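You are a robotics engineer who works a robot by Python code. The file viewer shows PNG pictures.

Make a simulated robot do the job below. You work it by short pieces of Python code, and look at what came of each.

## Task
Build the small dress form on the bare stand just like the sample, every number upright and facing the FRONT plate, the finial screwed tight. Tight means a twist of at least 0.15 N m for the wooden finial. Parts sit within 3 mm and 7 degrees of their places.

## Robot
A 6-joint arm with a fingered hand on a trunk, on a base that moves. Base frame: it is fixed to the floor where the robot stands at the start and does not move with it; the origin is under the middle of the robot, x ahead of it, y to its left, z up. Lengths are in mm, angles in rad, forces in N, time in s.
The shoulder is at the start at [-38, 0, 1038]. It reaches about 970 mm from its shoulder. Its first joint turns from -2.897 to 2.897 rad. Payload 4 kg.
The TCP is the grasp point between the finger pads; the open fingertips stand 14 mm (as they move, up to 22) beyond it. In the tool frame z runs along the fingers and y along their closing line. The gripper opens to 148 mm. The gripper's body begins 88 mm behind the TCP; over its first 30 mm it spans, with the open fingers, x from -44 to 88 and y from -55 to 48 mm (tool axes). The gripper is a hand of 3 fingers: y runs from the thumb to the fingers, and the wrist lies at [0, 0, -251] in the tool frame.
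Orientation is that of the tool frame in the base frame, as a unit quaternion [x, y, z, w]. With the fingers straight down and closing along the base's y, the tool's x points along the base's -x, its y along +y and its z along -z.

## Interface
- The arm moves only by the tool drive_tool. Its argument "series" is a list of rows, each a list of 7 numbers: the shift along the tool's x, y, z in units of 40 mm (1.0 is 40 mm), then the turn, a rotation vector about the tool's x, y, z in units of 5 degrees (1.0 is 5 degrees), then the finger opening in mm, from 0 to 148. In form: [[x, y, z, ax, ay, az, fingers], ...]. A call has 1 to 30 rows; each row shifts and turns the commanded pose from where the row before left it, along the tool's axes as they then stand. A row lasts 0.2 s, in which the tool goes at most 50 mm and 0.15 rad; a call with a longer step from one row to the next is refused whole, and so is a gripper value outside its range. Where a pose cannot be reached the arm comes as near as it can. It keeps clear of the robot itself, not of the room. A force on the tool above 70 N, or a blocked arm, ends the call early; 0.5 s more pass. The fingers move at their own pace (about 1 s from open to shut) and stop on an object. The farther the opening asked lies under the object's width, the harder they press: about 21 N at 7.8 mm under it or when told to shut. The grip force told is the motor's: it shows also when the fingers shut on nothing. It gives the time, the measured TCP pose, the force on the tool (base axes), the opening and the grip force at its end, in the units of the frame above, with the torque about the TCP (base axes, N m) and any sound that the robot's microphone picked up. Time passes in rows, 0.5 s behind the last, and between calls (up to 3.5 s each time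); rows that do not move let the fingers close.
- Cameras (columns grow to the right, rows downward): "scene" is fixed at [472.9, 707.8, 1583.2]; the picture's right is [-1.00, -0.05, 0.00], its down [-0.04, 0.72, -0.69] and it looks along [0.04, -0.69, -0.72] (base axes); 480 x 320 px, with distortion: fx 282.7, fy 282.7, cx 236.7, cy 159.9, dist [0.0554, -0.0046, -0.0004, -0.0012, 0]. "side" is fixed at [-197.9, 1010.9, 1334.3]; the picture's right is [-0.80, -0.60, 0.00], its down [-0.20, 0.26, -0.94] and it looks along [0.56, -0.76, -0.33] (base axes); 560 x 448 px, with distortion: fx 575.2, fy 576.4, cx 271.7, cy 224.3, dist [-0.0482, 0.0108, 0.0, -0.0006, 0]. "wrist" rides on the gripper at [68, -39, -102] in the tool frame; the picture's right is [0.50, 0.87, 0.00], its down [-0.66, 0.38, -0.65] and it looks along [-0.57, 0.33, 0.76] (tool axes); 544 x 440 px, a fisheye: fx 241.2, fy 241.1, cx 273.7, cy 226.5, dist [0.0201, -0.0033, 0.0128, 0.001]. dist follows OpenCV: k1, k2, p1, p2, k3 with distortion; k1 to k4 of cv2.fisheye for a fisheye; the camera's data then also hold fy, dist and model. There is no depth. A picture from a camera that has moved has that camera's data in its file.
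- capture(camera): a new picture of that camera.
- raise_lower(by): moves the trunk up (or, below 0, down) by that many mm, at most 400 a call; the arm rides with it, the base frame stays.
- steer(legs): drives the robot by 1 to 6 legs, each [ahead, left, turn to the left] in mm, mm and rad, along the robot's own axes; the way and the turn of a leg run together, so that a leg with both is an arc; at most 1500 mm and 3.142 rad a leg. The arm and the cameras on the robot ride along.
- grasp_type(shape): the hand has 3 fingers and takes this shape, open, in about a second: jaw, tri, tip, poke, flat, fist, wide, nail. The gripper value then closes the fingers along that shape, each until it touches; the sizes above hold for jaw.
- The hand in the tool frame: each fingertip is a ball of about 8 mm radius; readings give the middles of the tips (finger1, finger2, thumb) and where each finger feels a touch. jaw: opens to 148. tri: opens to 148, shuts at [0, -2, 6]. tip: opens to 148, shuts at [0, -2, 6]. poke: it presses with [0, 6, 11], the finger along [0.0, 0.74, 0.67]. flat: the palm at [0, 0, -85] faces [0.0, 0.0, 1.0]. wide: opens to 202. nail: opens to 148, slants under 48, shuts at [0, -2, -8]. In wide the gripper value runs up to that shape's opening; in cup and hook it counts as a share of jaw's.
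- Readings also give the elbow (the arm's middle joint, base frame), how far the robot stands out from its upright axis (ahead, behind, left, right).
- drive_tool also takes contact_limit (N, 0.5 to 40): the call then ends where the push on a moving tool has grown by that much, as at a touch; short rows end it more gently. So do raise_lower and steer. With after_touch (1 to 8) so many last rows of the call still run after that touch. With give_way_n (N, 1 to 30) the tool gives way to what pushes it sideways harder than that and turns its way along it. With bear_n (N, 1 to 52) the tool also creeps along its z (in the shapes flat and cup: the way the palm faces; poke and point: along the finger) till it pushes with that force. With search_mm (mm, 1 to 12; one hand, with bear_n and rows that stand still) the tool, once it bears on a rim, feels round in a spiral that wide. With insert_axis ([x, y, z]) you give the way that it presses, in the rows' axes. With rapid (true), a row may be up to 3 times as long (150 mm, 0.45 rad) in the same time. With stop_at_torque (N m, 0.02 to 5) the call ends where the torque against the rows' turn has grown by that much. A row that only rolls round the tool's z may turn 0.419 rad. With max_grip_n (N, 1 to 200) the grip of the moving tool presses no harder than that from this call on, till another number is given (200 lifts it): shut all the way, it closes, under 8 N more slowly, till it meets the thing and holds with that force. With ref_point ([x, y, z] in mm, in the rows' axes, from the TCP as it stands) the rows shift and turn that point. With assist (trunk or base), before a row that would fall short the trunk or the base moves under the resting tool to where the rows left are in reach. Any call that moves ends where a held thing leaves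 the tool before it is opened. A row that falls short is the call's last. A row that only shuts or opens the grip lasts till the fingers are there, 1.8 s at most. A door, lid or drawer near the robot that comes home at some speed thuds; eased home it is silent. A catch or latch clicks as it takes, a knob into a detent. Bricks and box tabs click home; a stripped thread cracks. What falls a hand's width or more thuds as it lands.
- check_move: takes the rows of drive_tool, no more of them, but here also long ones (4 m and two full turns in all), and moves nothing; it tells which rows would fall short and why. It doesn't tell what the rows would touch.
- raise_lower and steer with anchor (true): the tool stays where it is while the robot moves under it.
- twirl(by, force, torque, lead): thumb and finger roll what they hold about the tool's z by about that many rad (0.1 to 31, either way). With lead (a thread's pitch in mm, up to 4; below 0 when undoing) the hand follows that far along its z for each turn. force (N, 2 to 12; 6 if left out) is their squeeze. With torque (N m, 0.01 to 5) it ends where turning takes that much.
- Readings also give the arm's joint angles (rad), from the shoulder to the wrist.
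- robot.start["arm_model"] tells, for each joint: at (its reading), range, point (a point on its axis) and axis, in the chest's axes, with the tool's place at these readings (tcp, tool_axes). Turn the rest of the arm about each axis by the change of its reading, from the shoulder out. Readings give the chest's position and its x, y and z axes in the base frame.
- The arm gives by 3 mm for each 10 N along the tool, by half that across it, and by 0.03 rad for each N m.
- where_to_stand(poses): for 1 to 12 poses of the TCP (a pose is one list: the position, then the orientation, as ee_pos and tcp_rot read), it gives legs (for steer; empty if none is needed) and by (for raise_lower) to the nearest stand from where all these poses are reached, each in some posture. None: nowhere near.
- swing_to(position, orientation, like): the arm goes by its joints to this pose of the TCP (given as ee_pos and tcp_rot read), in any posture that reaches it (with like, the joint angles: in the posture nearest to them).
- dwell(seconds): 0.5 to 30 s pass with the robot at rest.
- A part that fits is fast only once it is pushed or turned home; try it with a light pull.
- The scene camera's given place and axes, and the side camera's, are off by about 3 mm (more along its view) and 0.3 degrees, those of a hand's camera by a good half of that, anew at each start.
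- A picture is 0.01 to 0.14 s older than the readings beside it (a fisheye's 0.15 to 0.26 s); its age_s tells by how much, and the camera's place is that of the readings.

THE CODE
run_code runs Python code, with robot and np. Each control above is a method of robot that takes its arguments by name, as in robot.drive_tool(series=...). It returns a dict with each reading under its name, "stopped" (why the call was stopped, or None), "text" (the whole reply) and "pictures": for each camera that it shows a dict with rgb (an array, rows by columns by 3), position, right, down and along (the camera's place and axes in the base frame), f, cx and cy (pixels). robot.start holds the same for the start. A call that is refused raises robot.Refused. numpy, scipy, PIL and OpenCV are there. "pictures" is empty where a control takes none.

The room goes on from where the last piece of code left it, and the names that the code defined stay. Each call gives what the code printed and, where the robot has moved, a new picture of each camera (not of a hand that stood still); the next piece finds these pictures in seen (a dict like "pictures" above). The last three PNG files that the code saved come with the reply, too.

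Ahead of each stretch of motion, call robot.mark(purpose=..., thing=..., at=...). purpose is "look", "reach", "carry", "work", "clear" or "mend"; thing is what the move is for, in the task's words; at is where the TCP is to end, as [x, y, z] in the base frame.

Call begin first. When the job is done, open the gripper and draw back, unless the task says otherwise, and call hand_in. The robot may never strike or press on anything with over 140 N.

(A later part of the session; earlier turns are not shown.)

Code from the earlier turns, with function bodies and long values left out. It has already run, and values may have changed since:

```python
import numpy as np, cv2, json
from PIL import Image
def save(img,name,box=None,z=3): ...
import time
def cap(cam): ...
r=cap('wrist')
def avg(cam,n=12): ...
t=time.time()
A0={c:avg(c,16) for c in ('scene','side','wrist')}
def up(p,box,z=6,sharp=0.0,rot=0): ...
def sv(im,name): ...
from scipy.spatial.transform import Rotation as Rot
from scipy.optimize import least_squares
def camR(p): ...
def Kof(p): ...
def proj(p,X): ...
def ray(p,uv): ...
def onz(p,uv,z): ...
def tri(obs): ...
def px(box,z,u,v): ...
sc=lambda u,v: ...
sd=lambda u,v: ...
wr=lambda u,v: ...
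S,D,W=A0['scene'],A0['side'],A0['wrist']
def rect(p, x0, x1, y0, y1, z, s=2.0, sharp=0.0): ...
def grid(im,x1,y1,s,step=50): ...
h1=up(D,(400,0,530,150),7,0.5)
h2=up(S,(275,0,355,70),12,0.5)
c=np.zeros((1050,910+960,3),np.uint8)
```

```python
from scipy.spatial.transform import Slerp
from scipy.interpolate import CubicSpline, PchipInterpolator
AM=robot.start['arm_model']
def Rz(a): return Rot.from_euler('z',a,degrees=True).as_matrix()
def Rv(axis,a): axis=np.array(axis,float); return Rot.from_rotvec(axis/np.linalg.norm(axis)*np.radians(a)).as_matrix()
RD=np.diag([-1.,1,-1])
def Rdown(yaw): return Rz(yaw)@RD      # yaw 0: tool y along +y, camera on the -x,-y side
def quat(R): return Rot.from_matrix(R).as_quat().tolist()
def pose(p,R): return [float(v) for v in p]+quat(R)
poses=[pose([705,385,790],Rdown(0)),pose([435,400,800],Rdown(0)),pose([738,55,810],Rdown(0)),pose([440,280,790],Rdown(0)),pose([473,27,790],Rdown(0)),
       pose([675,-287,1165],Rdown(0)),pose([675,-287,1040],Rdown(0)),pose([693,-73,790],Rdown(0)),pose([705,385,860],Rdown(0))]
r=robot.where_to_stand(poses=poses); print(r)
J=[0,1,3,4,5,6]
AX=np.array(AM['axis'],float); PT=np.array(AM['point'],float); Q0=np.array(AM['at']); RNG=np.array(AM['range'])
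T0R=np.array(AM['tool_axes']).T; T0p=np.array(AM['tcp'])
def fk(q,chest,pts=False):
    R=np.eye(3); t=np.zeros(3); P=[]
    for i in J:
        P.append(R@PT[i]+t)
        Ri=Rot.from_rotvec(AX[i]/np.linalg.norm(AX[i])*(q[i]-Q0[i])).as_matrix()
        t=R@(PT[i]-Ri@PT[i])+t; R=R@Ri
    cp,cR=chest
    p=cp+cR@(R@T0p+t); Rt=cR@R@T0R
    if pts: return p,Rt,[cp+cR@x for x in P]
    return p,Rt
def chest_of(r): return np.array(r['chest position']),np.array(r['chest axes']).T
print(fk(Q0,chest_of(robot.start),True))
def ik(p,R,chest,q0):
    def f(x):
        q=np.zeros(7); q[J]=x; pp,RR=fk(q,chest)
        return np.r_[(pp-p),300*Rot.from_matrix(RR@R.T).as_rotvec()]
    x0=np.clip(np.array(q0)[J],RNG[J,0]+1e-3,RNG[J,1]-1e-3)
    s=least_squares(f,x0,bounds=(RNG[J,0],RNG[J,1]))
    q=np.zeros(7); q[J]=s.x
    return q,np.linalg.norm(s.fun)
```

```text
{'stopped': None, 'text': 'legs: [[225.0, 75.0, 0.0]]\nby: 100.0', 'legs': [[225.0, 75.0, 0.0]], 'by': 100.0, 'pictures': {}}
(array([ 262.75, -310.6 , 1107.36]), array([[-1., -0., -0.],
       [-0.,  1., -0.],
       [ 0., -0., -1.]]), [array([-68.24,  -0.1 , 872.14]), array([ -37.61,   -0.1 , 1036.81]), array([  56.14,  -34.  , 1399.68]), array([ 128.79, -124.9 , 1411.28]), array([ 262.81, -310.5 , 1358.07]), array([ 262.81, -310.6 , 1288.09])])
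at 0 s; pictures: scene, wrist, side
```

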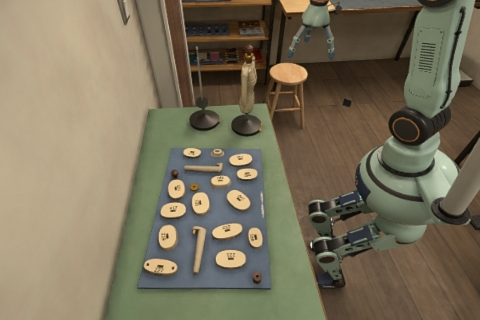

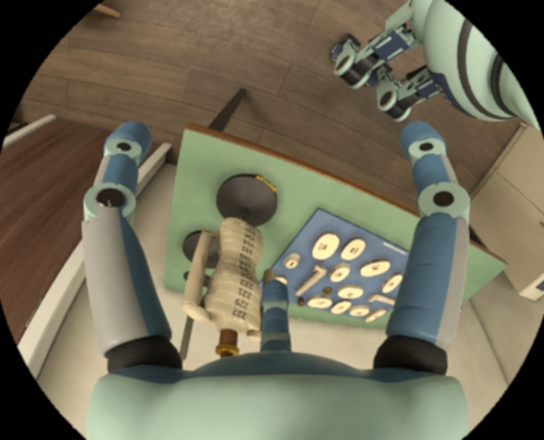

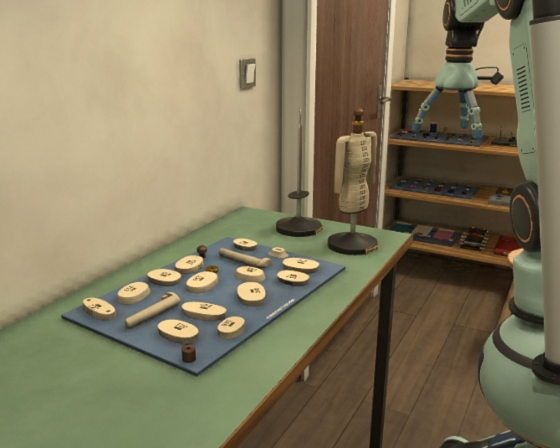

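```python
ST={'p':np.array(robot.start['ee_pos']),'R':RD.copy(),'g':148.0,'last':robot.start}
def meas(r): return np.array(r['ee_pos'],float),Rot.from_quat(r['tcp_rot']).as_matrix()
def ang(Ra,Rb): return np.linalg.norm(Rot.from_matrix(Ra.T@Rb).as_rotvec())
def path(wps,v=42.,w=0.14,ease=2.0,start=None,nmin=1):
    """wps: list of (p,R,g). Smooth curve through them from the commanded pose; returns absolute poses per row."""
    s0=start or (ST['p'],ST['R'],ST['g'])
    P=[np.array(s0[0],float)];Rs=[s0[1]];G=[s0[2]]
    for p,R,g in wps:
        P.append(np.array(p,float));Rs.append(Rs[-1] if R is None else R);G.append(G[-1] if g is None else g)
    P=np.array(P)
    d=[max(np.linalg.norm(P[i+1]-P[i])/v,ang(Rs[i],Rs[i+1])/w,1e-3) for i in range(len(P)-1)]
    T=np.r_[0,np.cumsum(d)]
    fp=PchipInterpolator(T,P) if len(P)>2 else (lambda t:P[0]+np.outer(t/T[-1],P[1]-P[0]))
    sl=Slerp(T,Rot.from_matrix(np.array(Rs)))
    tt=np.linspace(0,T[-1],600); pp=fp(tt); rr=sl(tt)
    ds=np.maximum(np.linalg.norm(np.diff(pp,axis=0),axis=1)/v,(rr[:-1].inv()*rr[1:]).magnitude()/w)+1e-9
    Sg=np.r_[0,np.cumsum(ds)]; L=Sg[-1]
    n=max(nmin,int(np.ceil(L)))
    while True:
        k=np.arange(n)+.5; vel=np.minimum(1,np.minimum(k,n-k)/ease+0.15) if ease else np.ones(n)
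        if vel.sum()>=L or n>200: break
        n+=1
    sk=np.cumsum(vel)/vel.sum()*L
    tk=np.clip(np.interp(sk,Sg,tt),0,T[-1]); tk[-1]=T[-1]
    return [(a,b,float(c)) for a,b,c in zip(fp(tk),sl(tk).as_matrix(),np.interp(tk,T,G))]
def rows_of(ps,start=None):
    p,R=(start or (ST['p'],ST['R']))[:2]; out=[]
    for q,Q,g in ps:
        out.append([float(x) for x in np.r_[R.T@(q-p)/40,np.degrees(Rot.from_matrix(R.T@Q).as_rotvec())/5,g]]); p,R=q,Q
    return out
LOG=[]
def report(r,full=False):
    p,R=meas(r)
    print('t',r['time_s'],'stop:',r['stopped'],'| pos',p,'err',p-ST['p'],'rot err deg',np.degrees(Rot.from_matrix(R@ST['R'].T).as_rotvec()))
    print('   F',r['ft_force'],'T',r['wrist_torque'],'w',r['gripper_width'],'gf',r['grasp_force'],'tips',r['fingertips'],'q',r['joint angles'])
    known={'stopped','text','time_s','ee_pos','tcp_rot','ft_force','wrist_torque','gripper_width','grasp_force','shape','fingertips','joint angles','elbow','trunk travel left (down, up)','robot x, y, heading','stands out','chest position','chest axes','pictures'}
    ex={k:v for k,v in r.items() if k not in known}
    if ex: print('   ',ex)
    if full: print(r['text'])
def run(ps,full=False,quiet=False,**kw):
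    for i in range(0,len(ps),30):
        ch=ps[i:i+30]
        r=robot.drive_tool(series=rows_of(ch),**kw)
        ST['last']=r; LOG.append({k:v for k,v in r.items() if k!='pictures'})
        ST['p'],ST['R'],ST['g']=ch[-1]
        if not quiet or r['stopped']: report(r,full)
        if r['stopped']:
            ST['p'],ST['R']=meas(r); break
    return r
def chk(ps):
    for i in range(0,len(ps),30):
        if i==0: print(len(ps),'rows;',robot.check_move(series=rows_of(ps[:30]))['text'])
def jtrace(ps,every=3,chest=None,q=None):
    q=np.array(ST['last']['joint angles']) if q is None else q; ch=chest or chest_of(ST['last'])
    for i,(p,R,g) in enumerate(ps):
        q,e=ik(p,R,ch,q)
        if i%every==0 or i==len(ps)-1: print(i,p,q[J],round(e,1))
    return q
CAMP=np.array([68,-39,-102.])
Rl=Rv([np.sin(np.radians(6)),-np.cos(np.radians(6)),0],38)@Rdown(-24)
pl=np.array([240,-200,955.])-Rl@CAMP
print(pl,Rl[:,2]); print([pl+Rl@np.array(t) for t in robot.start['fingertips']])
ps=path([(pl,Rl,148)]); chk(ps); jtrace(ps)
```

```text
[ 363.91 -187.2   922.88] [ 0.61  0.06 -0.79]
[array([ 329.21, -119.58,  892.44]), array([ 431.61, -180.12,  968.71]), array([ 343.21, -260.7 ,  892.55])]
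8 rows; would fall short: row 7, 8 (row 7: joint 6 at its end (1 is at the shoulder); short by 5.0 mm and 0.017 rad; another posture of the arm reaches the last pose; with assist the robot looks for a place from which the rows are in reach)
fingertips at the last pose, as now bent (base frame): [[328.0, -120.0, 893.0], [432.0, -180.0, 969.0], [343.0, -261.0, 893.0]]
0 [ 268.27 -302.75 1097.06] [ 0.92 -0.    1.72  0.19  1.3  -2.5 ] 0.0
3 [ 313.01 -248.7  1015.59] [ 0.87 -0.05  2.06  0.55  0.91 -2.54] 0.0
6 [ 357.74 -194.66  934.12] [ 0.74  0.02  2.35  1.3   0.58 -3.  ] 5.9
7 [ 363.91 -187.2   922.88] [ 0.71  0.04  2.36  1.36  0.56 -3.  ] 17.7
at 0 s; pictures: scene, wrist, side
```

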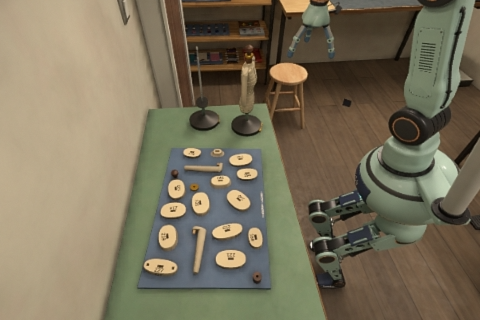

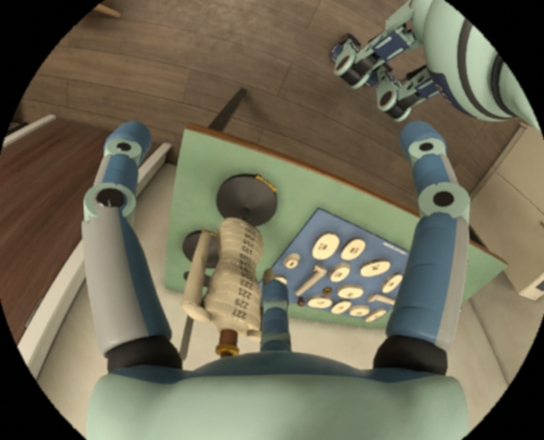

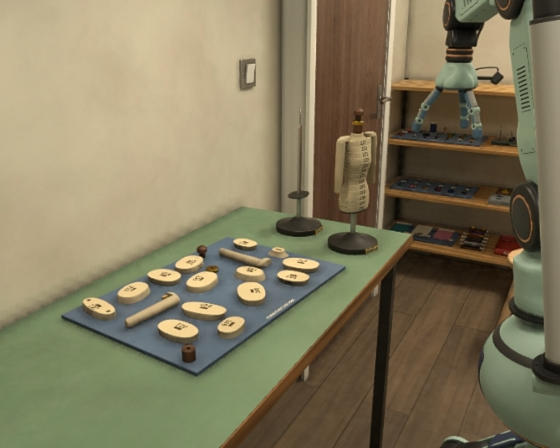

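```python
az=-40
Rl=Rv([np.sin(np.radians(az)),-np.cos(np.radians(az)),0],35)@Rdown(az-30)
pl=np.array([262,-168,955.])-Rl@CAMP
print(pl,Rl[:,2]); print([pl+Rl@np.array(t) for t in robot.start['fingertips']])
ps=path([(pl,Rl,148)]); chk(ps); jtrace(ps)
CAMR=np.array([[0.50,0.87,0],[-0.66,0.38,-0.65],[-0.57,0.33,0.76]])
def fakecam(p,R):
    q=dict(W); q.pop('f32',None); q['position']=p+R@CAMP; q['right'],q['down'],q['along']=(R@CAMR.T).T; return q
print(proj(fakecam(pl,Rl),[[455,-252,z] for z in (885,920,960,1000,1030)]))
```

```text
[ 355.86 -247.05  916.41] [ 0.44 -0.37 -0.82]
[array([ 379.21, -174.12,  887.44]), array([ 409.75, -292.31,  958.61]), array([ 287.43, -282.22,  887.6 ])]
12 rows; would fall short: row 12 (row 12: the arm can't take that pose from this posture; short by 4.0 mm and 0.017 rad; another posture of the arm reaches the last pose; with assist the robot looks for a place from which the rows are in reach)
fingertips at the last pose, as now bent (base frame): [[379.0, -174.0, 888.0], [410.0, -293.0, 958.0], [287.0, -282.0, 888.0]]
0 [ 265.64 -307.82 1101.06] [ 0.92  0.    1.71  0.17  1.31 -2.48] 0.0
3 [ 291.29 -290.54 1048.56] [ 0.88 -0.05  1.94  0.3   0.99 -2.21] 0.0
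6 [ 317.83 -272.67  994.25] [ 0.79 -0.07  2.17  0.44  0.6  -1.94] 0.0
9 [ 344.36 -254.8   939.94] [ 0.62 -0.02  2.35  0.64  0.15 -1.7 ] 0.0
11 [ 355.86 -247.05  916.41] [ 0.53  0.03  2.4   0.43 -0.06 -1.28] 0.0
[[339.66 206.59]
 [342.38 244.73]
 [344.27 290.92]
 [344.6  337.06]
 [343.88 369.92]]
at 0 s; pictures: scene, wrist, side
```

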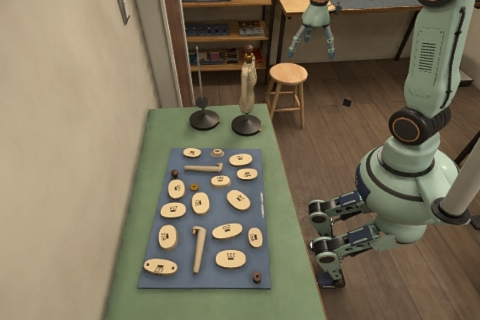

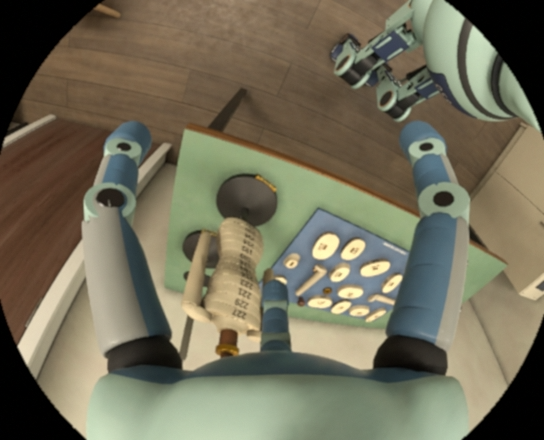

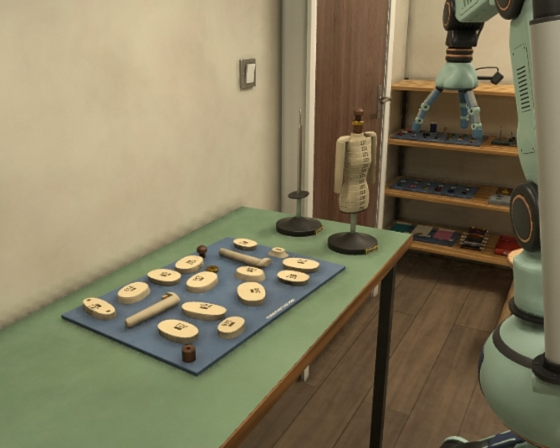

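```python
az=-40
Rl=Rv([np.sin(np.radians(az)),-np.cos(np.radians(az)),0],24)@Rdown(az-30)
pl=np.array([272,-172,978.])-Rl@CAMP
print(pl,Rl[:,2]); print([pl+Rl@np.array(t) for t in robot.start['fingertips']])
ps=path([(pl,Rl,148)]); jtrace(ps)
print(proj(fakecam(pl,Rl),[[455,-252,z] for z in (885,920,960,1000,1030)]))
t=robot.check_move(series=rows_of(ps))['text']; print(t)
if 'fall short' not in t or 'no row' in t.lower():
    robot.mark(purpose='look',thing="the sample's numbers",at=pl.tolist())
    r=run(ps,full=True)
```

```text
[ 358.49 -244.87  916.7 ] [ 0.31 -0.26 -0.91]
[array([ 378.02, -168.73,  893.8 ]), array([ 417.56, -294.47,  944.7 ]), array([ 286.27, -276.86,  894.11])]
0 [ 266.12 -307.48 1100.32] [ 0.91  0.01  1.71  0.16  1.31 -2.47] 0.0
3 [ 295.24 -287.74 1042.44] [ 0.85 -0.02  1.91  0.25  1.01 -2.11] 0.0
6 [ 325.36 -267.33  982.56] [ 0.73 -0.02  2.1   0.3   0.66 -1.7 ] 0.0
9 [ 354.48 -247.59  924.69] [ 0.57  0.05  2.23  0.17  0.3  -1.1 ] 0.0
10 [ 358.49 -244.87  916.7 ] [ 0.55  0.07  2.25  0.1   0.26 -0.96] 0.0
[[336.22 224.  ]
 [340.34 261.19]
 [344.21 308.31]
 [346.62 357.7 ]
 [347.33 394.21]]
every row is in reach
fingertips at the last pose, as now bent (base frame): [[378.0, -168.0, 895.0], [418.0, -295.0, 945.0], [286.0, -277.0, 895.0]]
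t 2.7 stop: None | pos [ 358.6 -244.8  916.7] err [ 0.11  0.07 -0.  ] rot err deg [0.15 0.2  0.05]
   F [0.9, 0.5, 0.1] T [0.01, 0.04, 0.01] w 148.0 gf 0.0 tips [[70.4, 41.2, 7.1], [-70.9, 40.9, 5.8], [0.0, -81.9, 6.5]] q [0.552, 0.07, 0.0, 2.248, 0.103, 0.255, -0.969]
    {"joints allow a turn about the tool's z of": [4.014, -2.094]}
time_s: 2.7
ee_pos: [358.6, -244.8, 916.7]
tcp_rot: [0.561, 0.802, -0.018, 0.205]
ft_force: [0.9, 0.5, 0.1]
wrist_torque: [0.01, 0.04, 0.01]
gripper_width: 148.0
grasp_force: 0.0
shape: jaw
fingertips: [[70.4, 41.2, 7.1], [-70.9, 40.9, 5.8], [0.0, -81.9, 6.5]]
joint angles: [0.552, 0.07, 0.0, 2.248, 0.103, 0.255, -0.969]
elbow: [81.9, -32.7, 1393.9]
joints allow a turn about the tool's z of: [4.014, -2.094]
trunk travel left (down, up): [-189.0, 128.0]
robot x, y, heading: [-0.5, -2.7, 0.002]
stands out: [431.0, 311.0, 346.0, 308.0]
chest position: [-67.0, -0.1, 1042.3]
chest axes: [[0.9831, 0.0, -0.183], [0.0, 1.0, 0.0], [0.183, 0.0, 0.9831]]
at 3 s; pictures: scene, wrist, side
```

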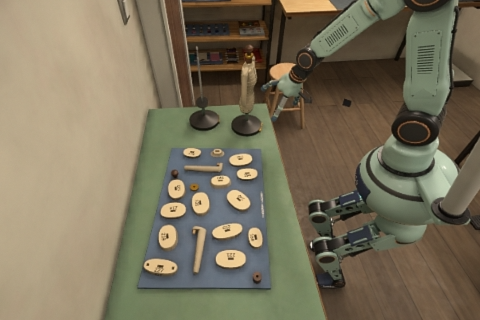

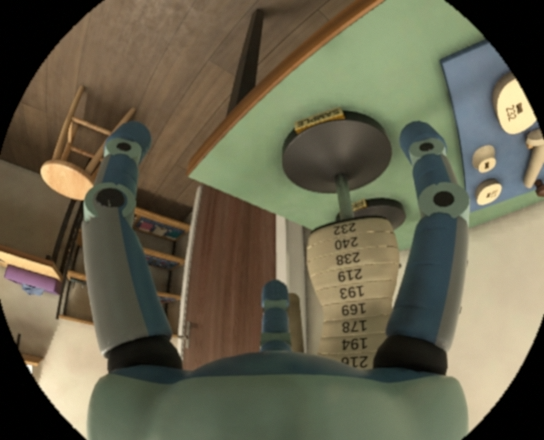

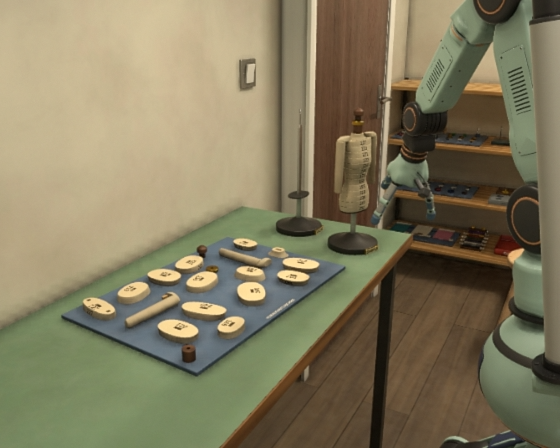

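```python
W1=avg('wrist',8)
print({k:v for k,v in W1.items() if k not in('rgb','f32')})
p,R=meas(ST['last']); print(R.T@(W1['position']-p), camR(W1)@R)
sv(up(W1,(275,100,415,380),5,0.8,2),'a.png')
sv(up(W1,(430,30,544,220),6,0.8,2),'b.png')
sv(up(W,(215,270,275,345),14,1.2,2),'c.png')
```

```text
{'position': array([ 269.8, -173.7,  979.1]), 'right': array([ 0.64,  0.77, -0.  ]), 'down': array([ 0.33, -0.27,  0.9 ]), 'along': array([ 0.69, -0.58, -0.43]), 'f': 241.2, 'cx': 273.7, 'cy': 226.5, 'fy': 241.1, 'dist': array([ 0.02, -0.  ,  0.01,  0.  ]), 'model': 'fisheye', 'age_s': 0.185}
[  67.12  -41.68 -102.92] [[ 0.5   0.87  0.  ]
 [-0.65  0.38 -0.66]
 [-0.57  0.33  0.75]]
at 3 s; pictures: a.png, b.png, c.png
```

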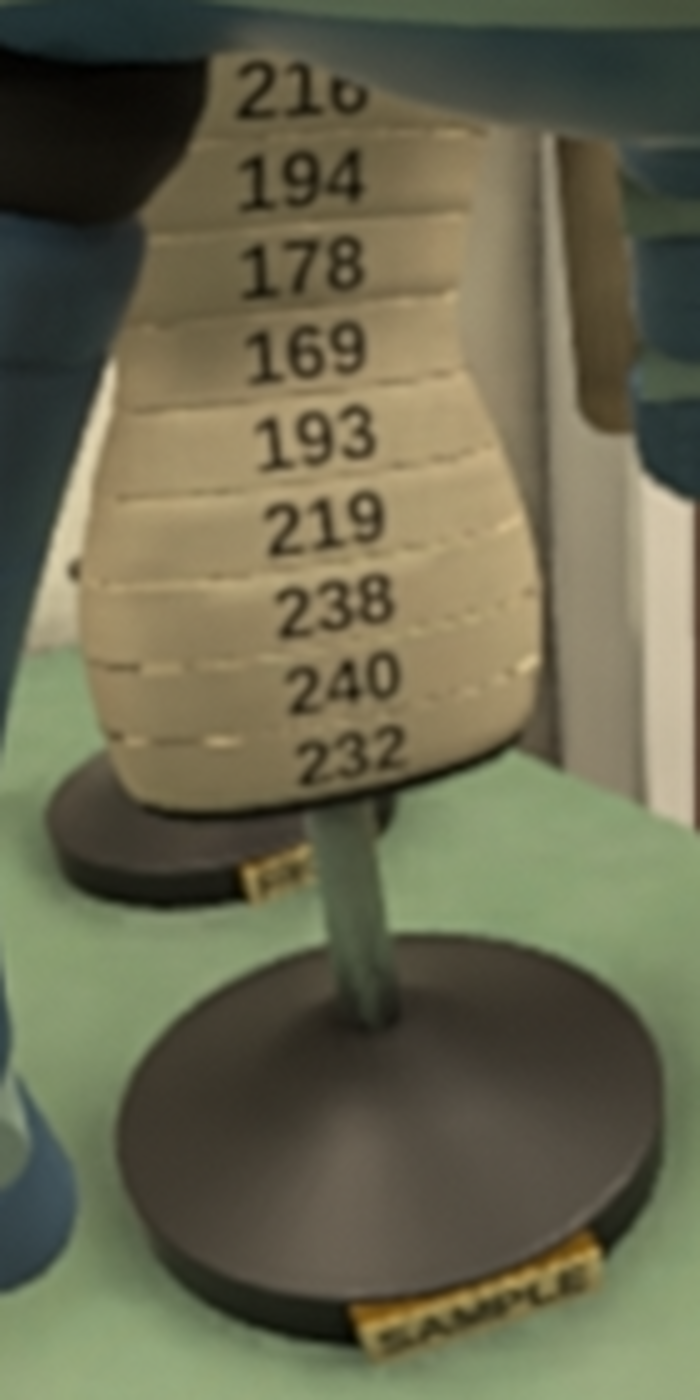

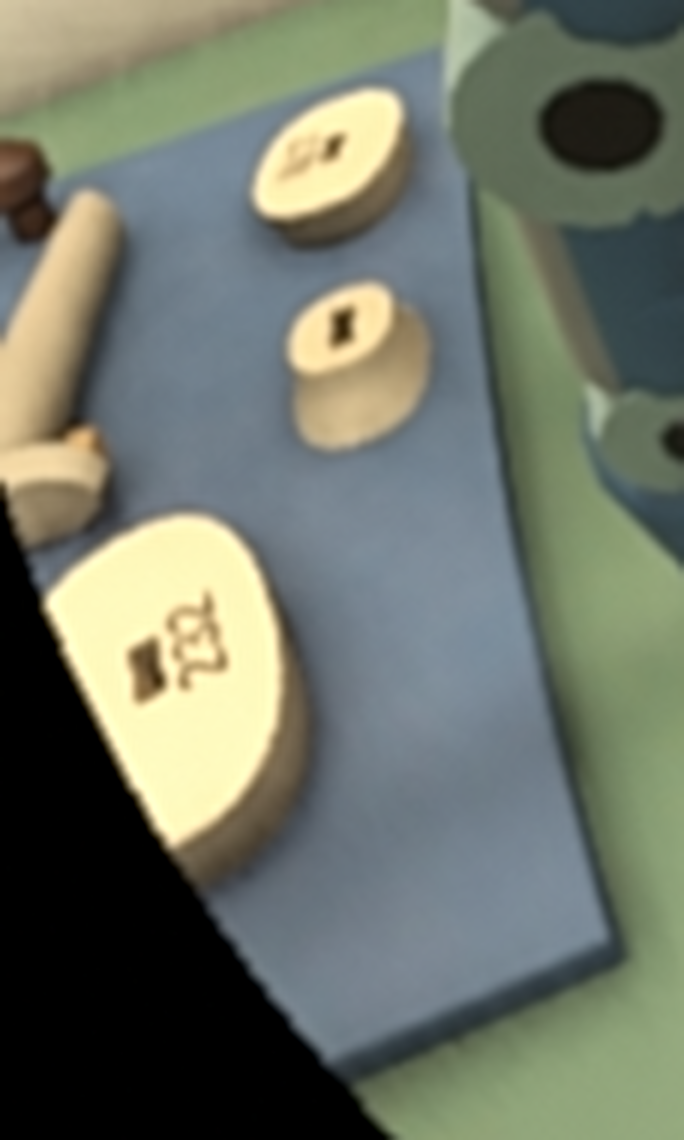

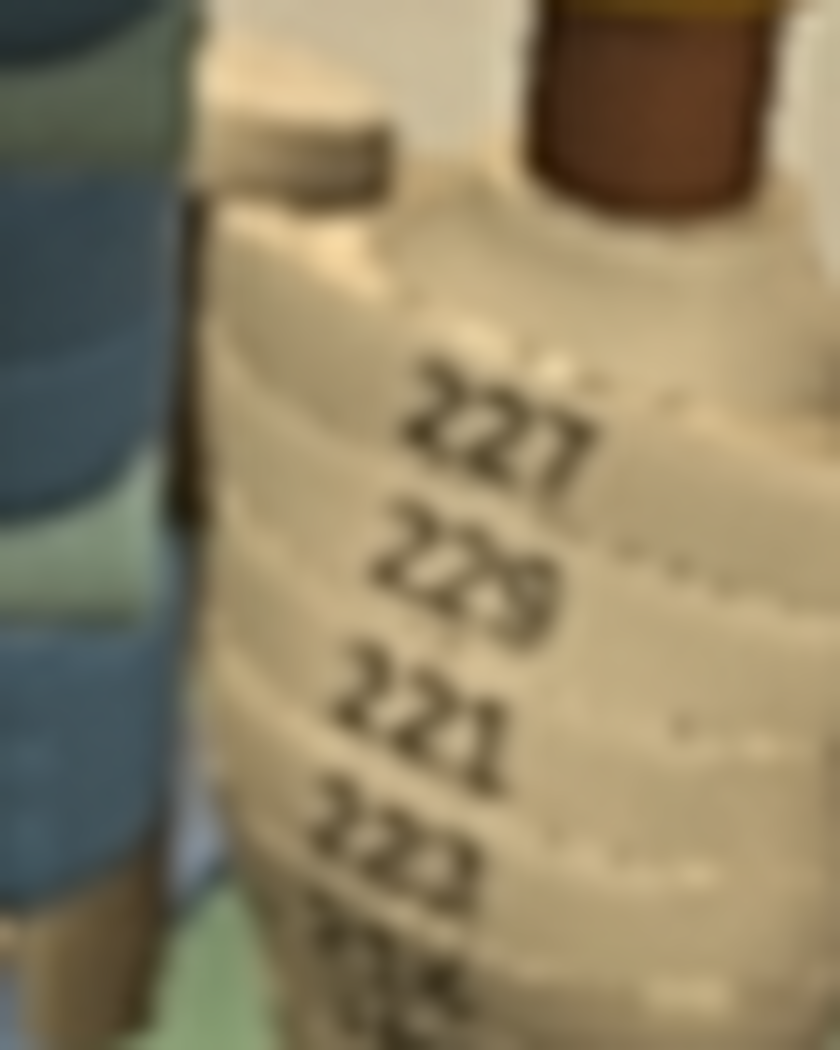

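```python
ORDER=[232,240,238,219,193,169,178,194,216,223,221,229,227]
S1=seen['scene']; D1=seen['side']
im=up(S1,(260,60,480,320),4)
def mk(im,p,box,z,X,col=(255,0,0),txt=None,sz=8):
    uv=(proj(p,X)-np.array(box[:2])+.5)*z-.5
    for q in uv.reshape(-1,2):
        cv2.drawMarker(im,(int(round(q[0])),int(round(q[1]))),col,0,sz,1)
    if txt: cv2.putText(im,txt,(int(uv.reshape(-1,2)[0][0])+4,int(uv.reshape(-1,2)[0][1])-4),0,0.45,col,1)
def pl_(im,p,box,z,X,col=(255,0,0),closed=True):
    uv=(proj(p,X)-np.array(box[:2])+.5)*z-.5
    cv2.polylines(im,[np.round(uv*16).astype(np.int32)],closed,col,1,cv2.LINE_AA,4)
im2=up(D1,(330,150,560,448),4)
for x in (0,100,200,300):
    for z in (100,300,500,700,800):
        mk(im,S1,(260,60),4,[x,0,z],txt='%d,%d'%(x,z)); mk(im2,D1,(330,150),4,[x,0,z],txt='%d,%d'%(x,z))
sv(im,'a.png'); sv(im2,'b.png')
```

```text
at 3 s; pictures: a.png, b.png
```

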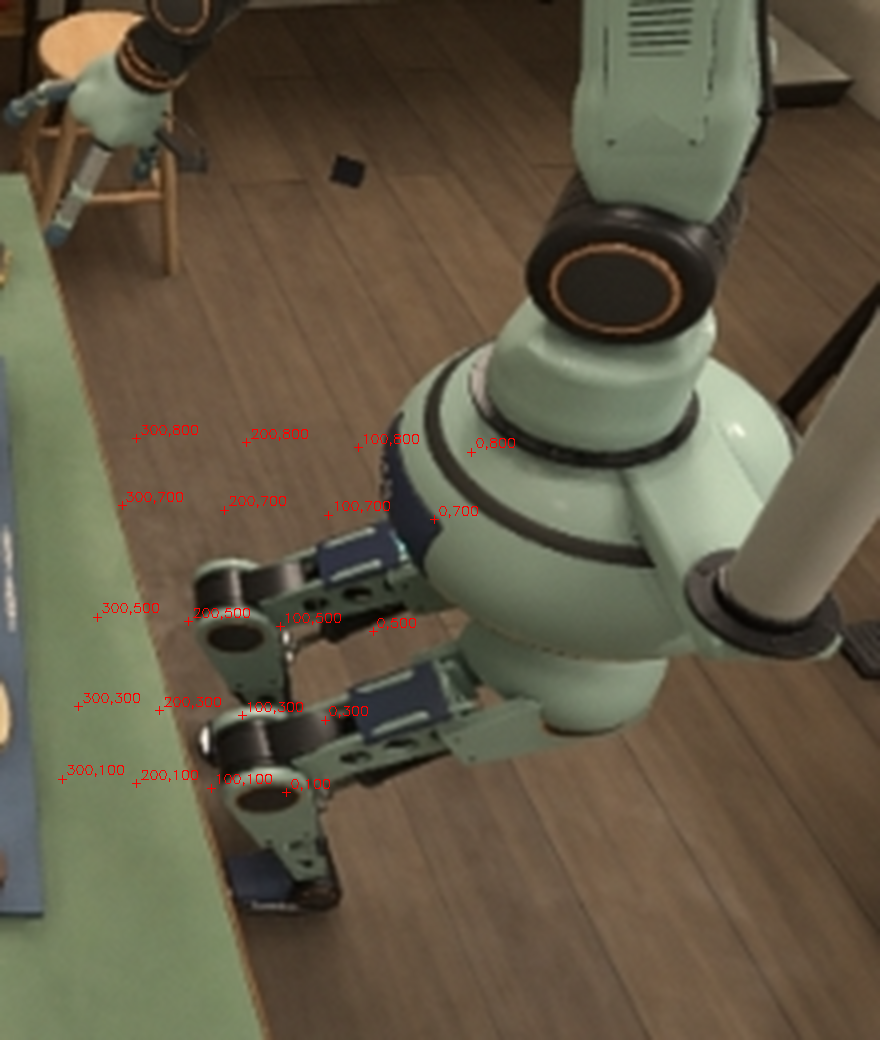

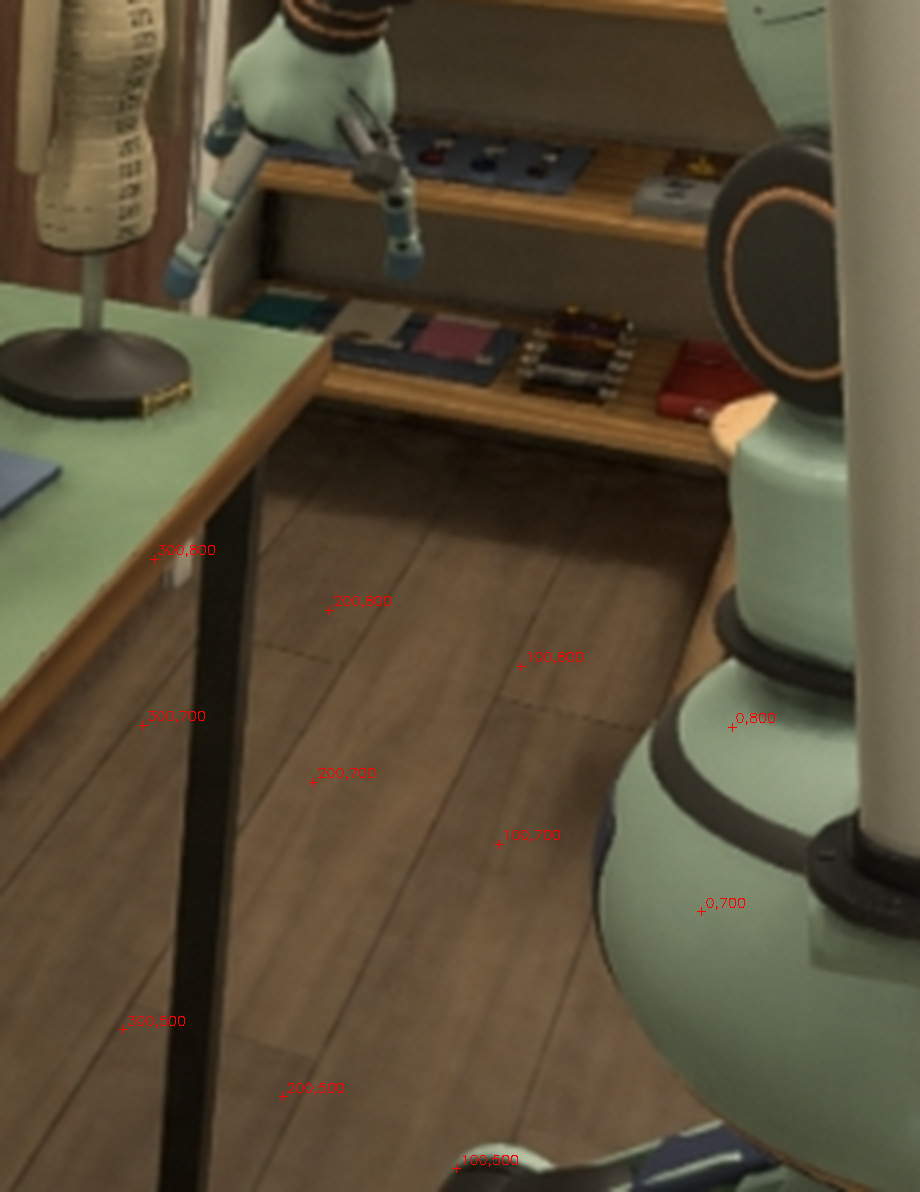

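```python
ps=path([([275,-75,890],Rdown(-30),148)])
t=robot.check_move(series=rows_of(ps))['text']; print(t)
assert 'every row is in reach' in t
robot.mark(purpose='reach',thing='slice 232',at=[500,-5,995])
r=run(ps)
r=robot.raise_lower(by=105); print(r['text']); ST['last']=r
```

```text
every row is in reach
fingertips at the last pose, as now bent (base frame): [[234.0, -4.0, 884.0], [357.0, -75.0, 884.0], [234.0, -146.0, 884.0]]
t 4.8 stop: None | pos [275.6 -75.4 888.9] err [ 0.6 -0.4 -1.1] rot err deg [-0.22  0.06  0.09]
   F [0.2, -0.2, 0.1] T [0.03, -0.01, -0.02] w 148.0 gf 0.0 tips [[70.4, 41.2, 7.1], [-70.9, 40.9, 5.8], [0.0, -81.9, 6.5]] q [0.257, -0.028, 0.0, 2.384, 0.077, 0.609, -1.365]
    {"joints allow a turn about the tool's z of": [4.363, -1.571]}
time_s: 6.6
ee_pos: [273.6, -75.6, 994.6]
tcp_rot: [0.258, 0.966, -0.001, 0.001]
ft_force: [-0.1, -0.3, 0.3]
wrist_torque: [-0.01, -0.03, 0.0]
gripper_width: 148.0
grasp_force: 0.0
shape: jaw
fingertips: [[70.4, 41.2, 7.1], [-70.9, 40.9, 5.8], [0.0, -81.9, 6.5]]
joint angles: [0.262, 0.01, 0.0, 2.449, 0.051, 0.578, -1.351]
elbow: [64.6, -9.5, 1515.7]
trunk travel left (down, up): [-294.0, 23.0]
robot x, y, heading: [-0.4, -2.7, 0.002]
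stands out: [365.0, 262.0, 346.0, 260.0]
chest position: [-47.4, 0.2, 1149.9]
chest axes: [[0.9942, 0.0, -0.1078], [0.0, 1.0, 0.0], [0.1078, 0.0, 0.9942]]
at 7 s; pictures: scene, wrist, side
```

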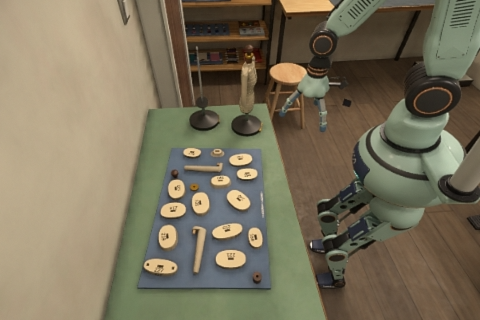

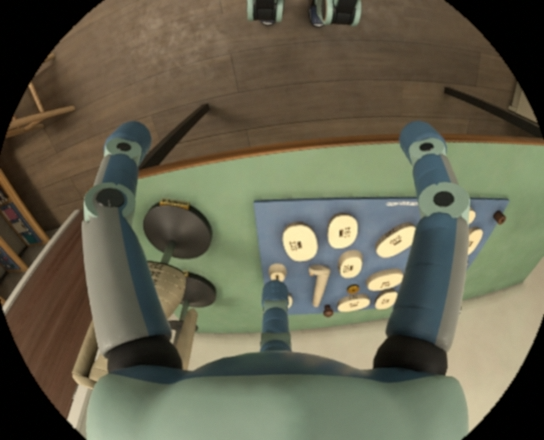

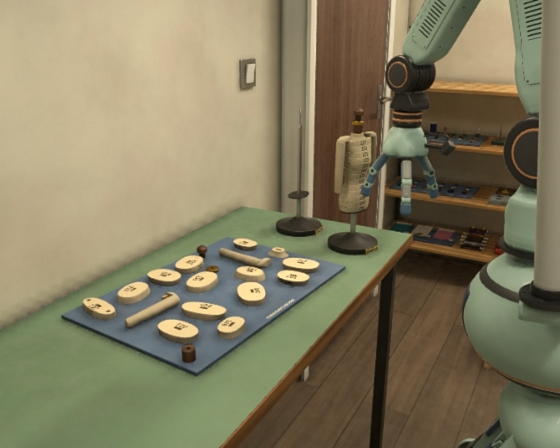

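```python
VIEWS=[dict(pic=W,r=LOG and robot.start),dict(pic=W1,r=LOG[0])]
def look(n=6):
    p=avg('wrist',n); VIEWS.append(dict(pic=p,r={k:v for k,v in ST['last'].items() if k!='pictures'})); return p
W2=look()
r=robot.steer(legs=[[200,60,0]]); print(r['text']); ST['last']=r
W3=look(8)
for v in VIEWS:
    p,R=meas(v['r']); print(R.T@(v['pic']['position']-p), np.round(camR(v['pic'])@R,4).ravel()*100)
```

```text
time_s: 8.6
ee_pos: [475.6, -14.6, 994.3]
tcp_rot: [0.257, 0.966, -0.001, 0.001]
ft_force: [-0.2, -0.4, -0.4]
wrist_torque: [-0.01, 0.01, 0.0]
gripper_width: 148.0
grasp_force: 0.1
shape: jaw
fingertips: [[70.4, 41.2, 7.1], [-70.9, 40.9, 5.8], [0.0, -81.9, 6.5]]
joint angles: [0.262, 0.009, 0.0, 2.447, 0.051, 0.579, -1.351]
elbow: [262.4, 48.4, 1513.0]
trunk travel left (down, up): [-294.0, 23.0]
robot x, y, heading: [199.2, 58.7, 0.003]
stands out: [367.0, 261.0, 346.0, 260.0]
chest position: [152.4, 59.1, 1149.5]
chest axes: [[0.994, 0.0026, -0.1091], [-0.0026, 1.0, -0.0002], [0.1091, 0.0004, 0.994]]
[  67.7  -39.6 -103.5] [ 50.09  86.55  -0.1  -65.49  37.82 -65.43 -56.59  32.84  75.63]
[  67.12  -41.68 -102.92] [ 49.97  86.62   0.21 -65.24  37.8  -65.69 -56.98  32.69  75.39]
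[  67.19  -39.74 -101.11] [ 49.97  86.62  -0.04 -65.57  37.8  -65.36 -56.6   32.69  75.68]
[  67.3   -39.75 -103.71] [ 50.11  86.54  -0.03 -65.41  37.85 -65.49 -56.66  32.84  75.57]
at 9 s; pictures: scene, wrist, side
```

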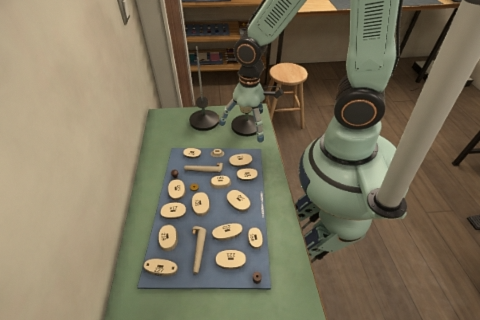

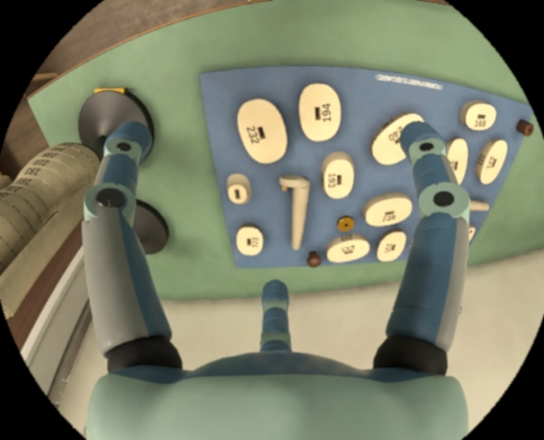

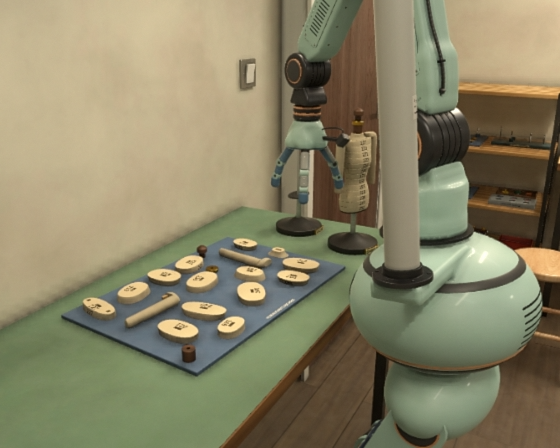

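```python
sv(grid(rect(W3,400,780,-120,440,796,2.8,0.8),780,440,2.8),'a.png')
sv(up(W3,(215,75,425,275),7,0.8,2),'b.png')
print(W2['position'],W3['position'],seen['wrist']['position'])
```

```text
[ 195.4  -76.3 1095.6] [ 397.3  -15.4 1097.9] [ 397.3  -15.4 1097.9]
at 9 s; pictures: a.png, b.png
```

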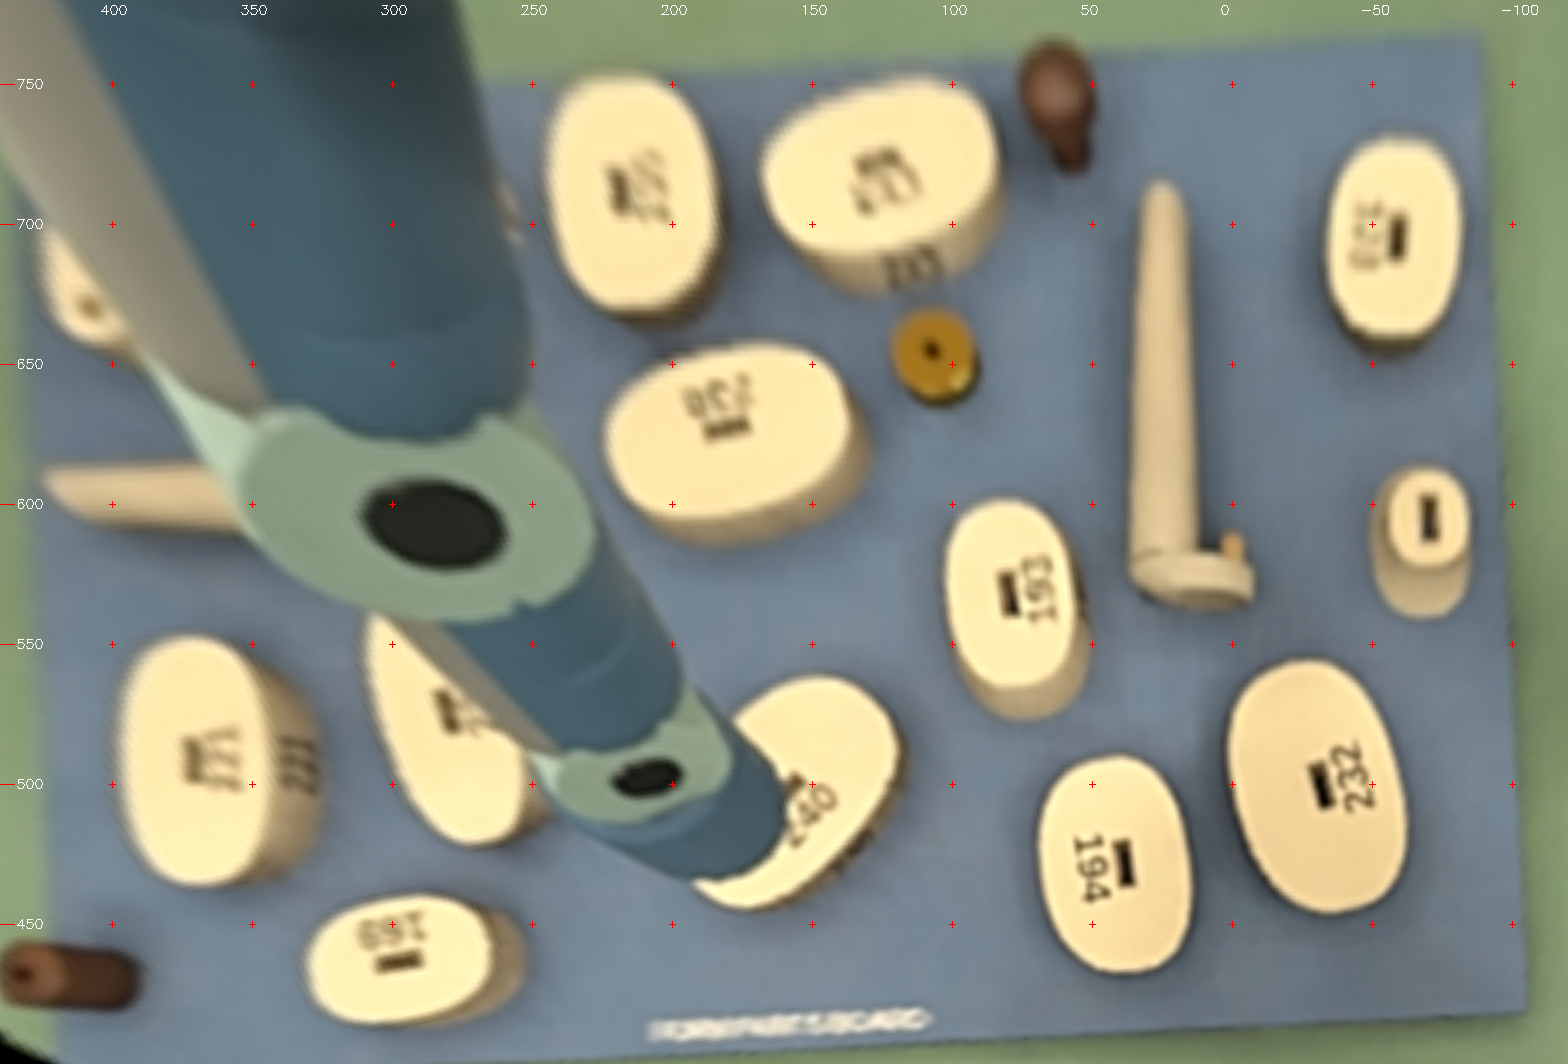

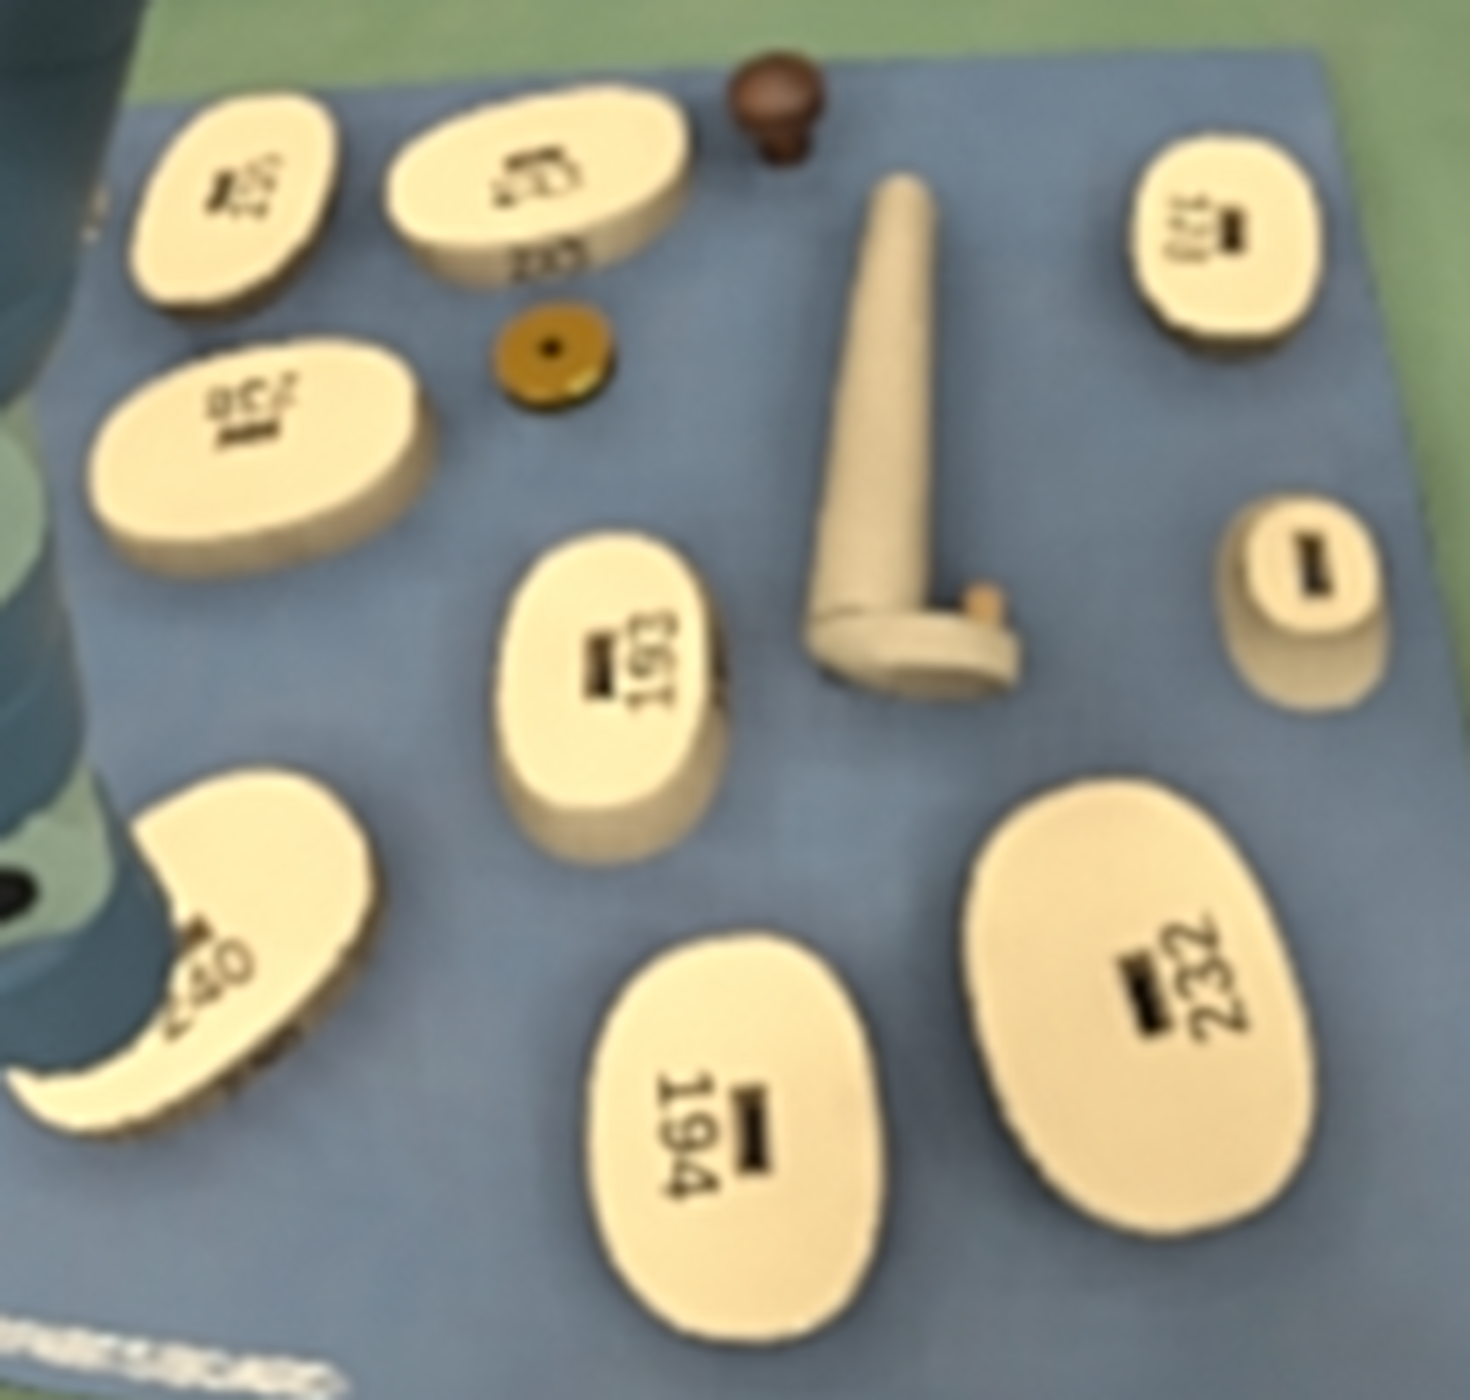

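```python
from scipy import ndimage as ndi
SL0={232:(500,-38,-78),194:(472,34,95),240:(500,150,-130),193:(568,70,-85),238:(625,172,12),223:(719,117,195),216:(711,205,-86),178:(694,-65,88),221:(510,360,-90),229:(527,270,-73),169:(439,290,10),219:(707,298,14),227:(706,392,84)}
def topmask(p):
    f=p['f32']; return f[...,0]*0.5+f[...,1]*0.5
def outline(p,c,z,n=72,rmax=60,thr=None):
    """top-face outline by radial search in the rectified plane; returns image points"""
    L=topmask(p); out=[]
    rr=np.arange(12,rmax,0.25)
    ring=np.array([[c[0]+20*np.cos(a),c[1]+20*np.sin(a),z] for a in np.linspace(0,2*np.pi,36)])
    uv=proj(p,ring); top=np.percentile(ndi.map_coordinates(L,[uv[:,1],uv[:,0]],order=1),75)
    for a in np.linspace(0,2*np.pi,n,endpoint=False):
        X=np.stack([c[0]+rr*np.cos(a),c[1]+rr*np.sin(a),np.full_like(rr,z)],-1); uv=proj(p,X)
        v=ndi.map_coordinates(L,[uv[:,1],uv[:,0]],order=1)
        step=np.linalg.norm(uv[-1]-uv[0])/len(rr); k=max(2,int(1.6/step))
        hi=v>top*0.90
        # last index of the first long bright run that ends without a bright comeback
        idx=[i for i in range(2,len(rr)-2*k) if hi[i] and not hi[i+1] and not hi[i+1:i+1+int(1.5*k)].any()]
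        idx=[i for i in idx if rr[i]>15]
        if not idx: continue
        i=idx[0]; lo=v[i+k:i+2*k].min(); t=(top+lo)/2
        j=i-k if i>k else 0
        while j<len(rr)-1 and not(v[j]>=t>v[j+1]): j+=1
        if j>=i+2*k or j>=len(rr)-1: continue
        f=(v[j]-t)/(v[j]-v[j+1]); out.append(uv[j]*(1-f)+uv[j+1]*f)
    return np.array(out)
def blobc(p,c,z):
    L=topmask(p); uv=proj(p,[c[0],c[1],z]); 
    m=L>(np.percentile(L[max(0,int(uv[1])-8):int(uv[1])+9,max(0,int(uv[0])-8):int(uv[0])+9],85)*0.9)
    lab,n=ndi.label(ndi.binary_fill_holes(m)); l=lab[int(round(uv[1])),int(round(uv[0]))]
    if l==0: return None
    yy,xx=np.nonzero(lab==l); X=onz(p,np.stack([xx,yy],-1),z); return X.mean(0)
vis={'S':(S,list(SL0)),'D':(D,list(SL0)),'W0':(W,[232,194,240,193,238,223]),'W2':(W2,[232,194,193,238,223,216]),'W3':(W3,[232,194,193,238,223,216,178,221,169])}
OBS=[]; ims={}
for k,(p,ids) in vis.items():
    im=up(p,(0,0,p['rgb'].shape[1],p['rgb'].shape[0]),4)
    for s_ in ids:
        c=blobc(p,SL0[s_],798)
        if c is None or np.hypot(*(c[:2]-SL0[s_][:2]))>22: print('miss',k,s_,c); continue
        o=outline(p,c,798); OBS.append((k,s_,o))
        for q in o: cv2.circle(im,tuple(np.round((q+.5)*4-.5).astype(int)),1,(255,0,0),-1)
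    ims[k]=im
sv(ims['S'][560:1180,520:1120],'a.png'); sv(ims['D'][920:1500,240:1400],'b.png'); sv(ims['W3'][280:1100,800:2176],'c.png')
```

```text
miss S 193 None
miss S 227 None
miss D 232 None
miss D 193 None
miss D 229 None
miss D 227 None
miss W2 238 None
at 9 s; pictures: a.png, b.png, c.png
```

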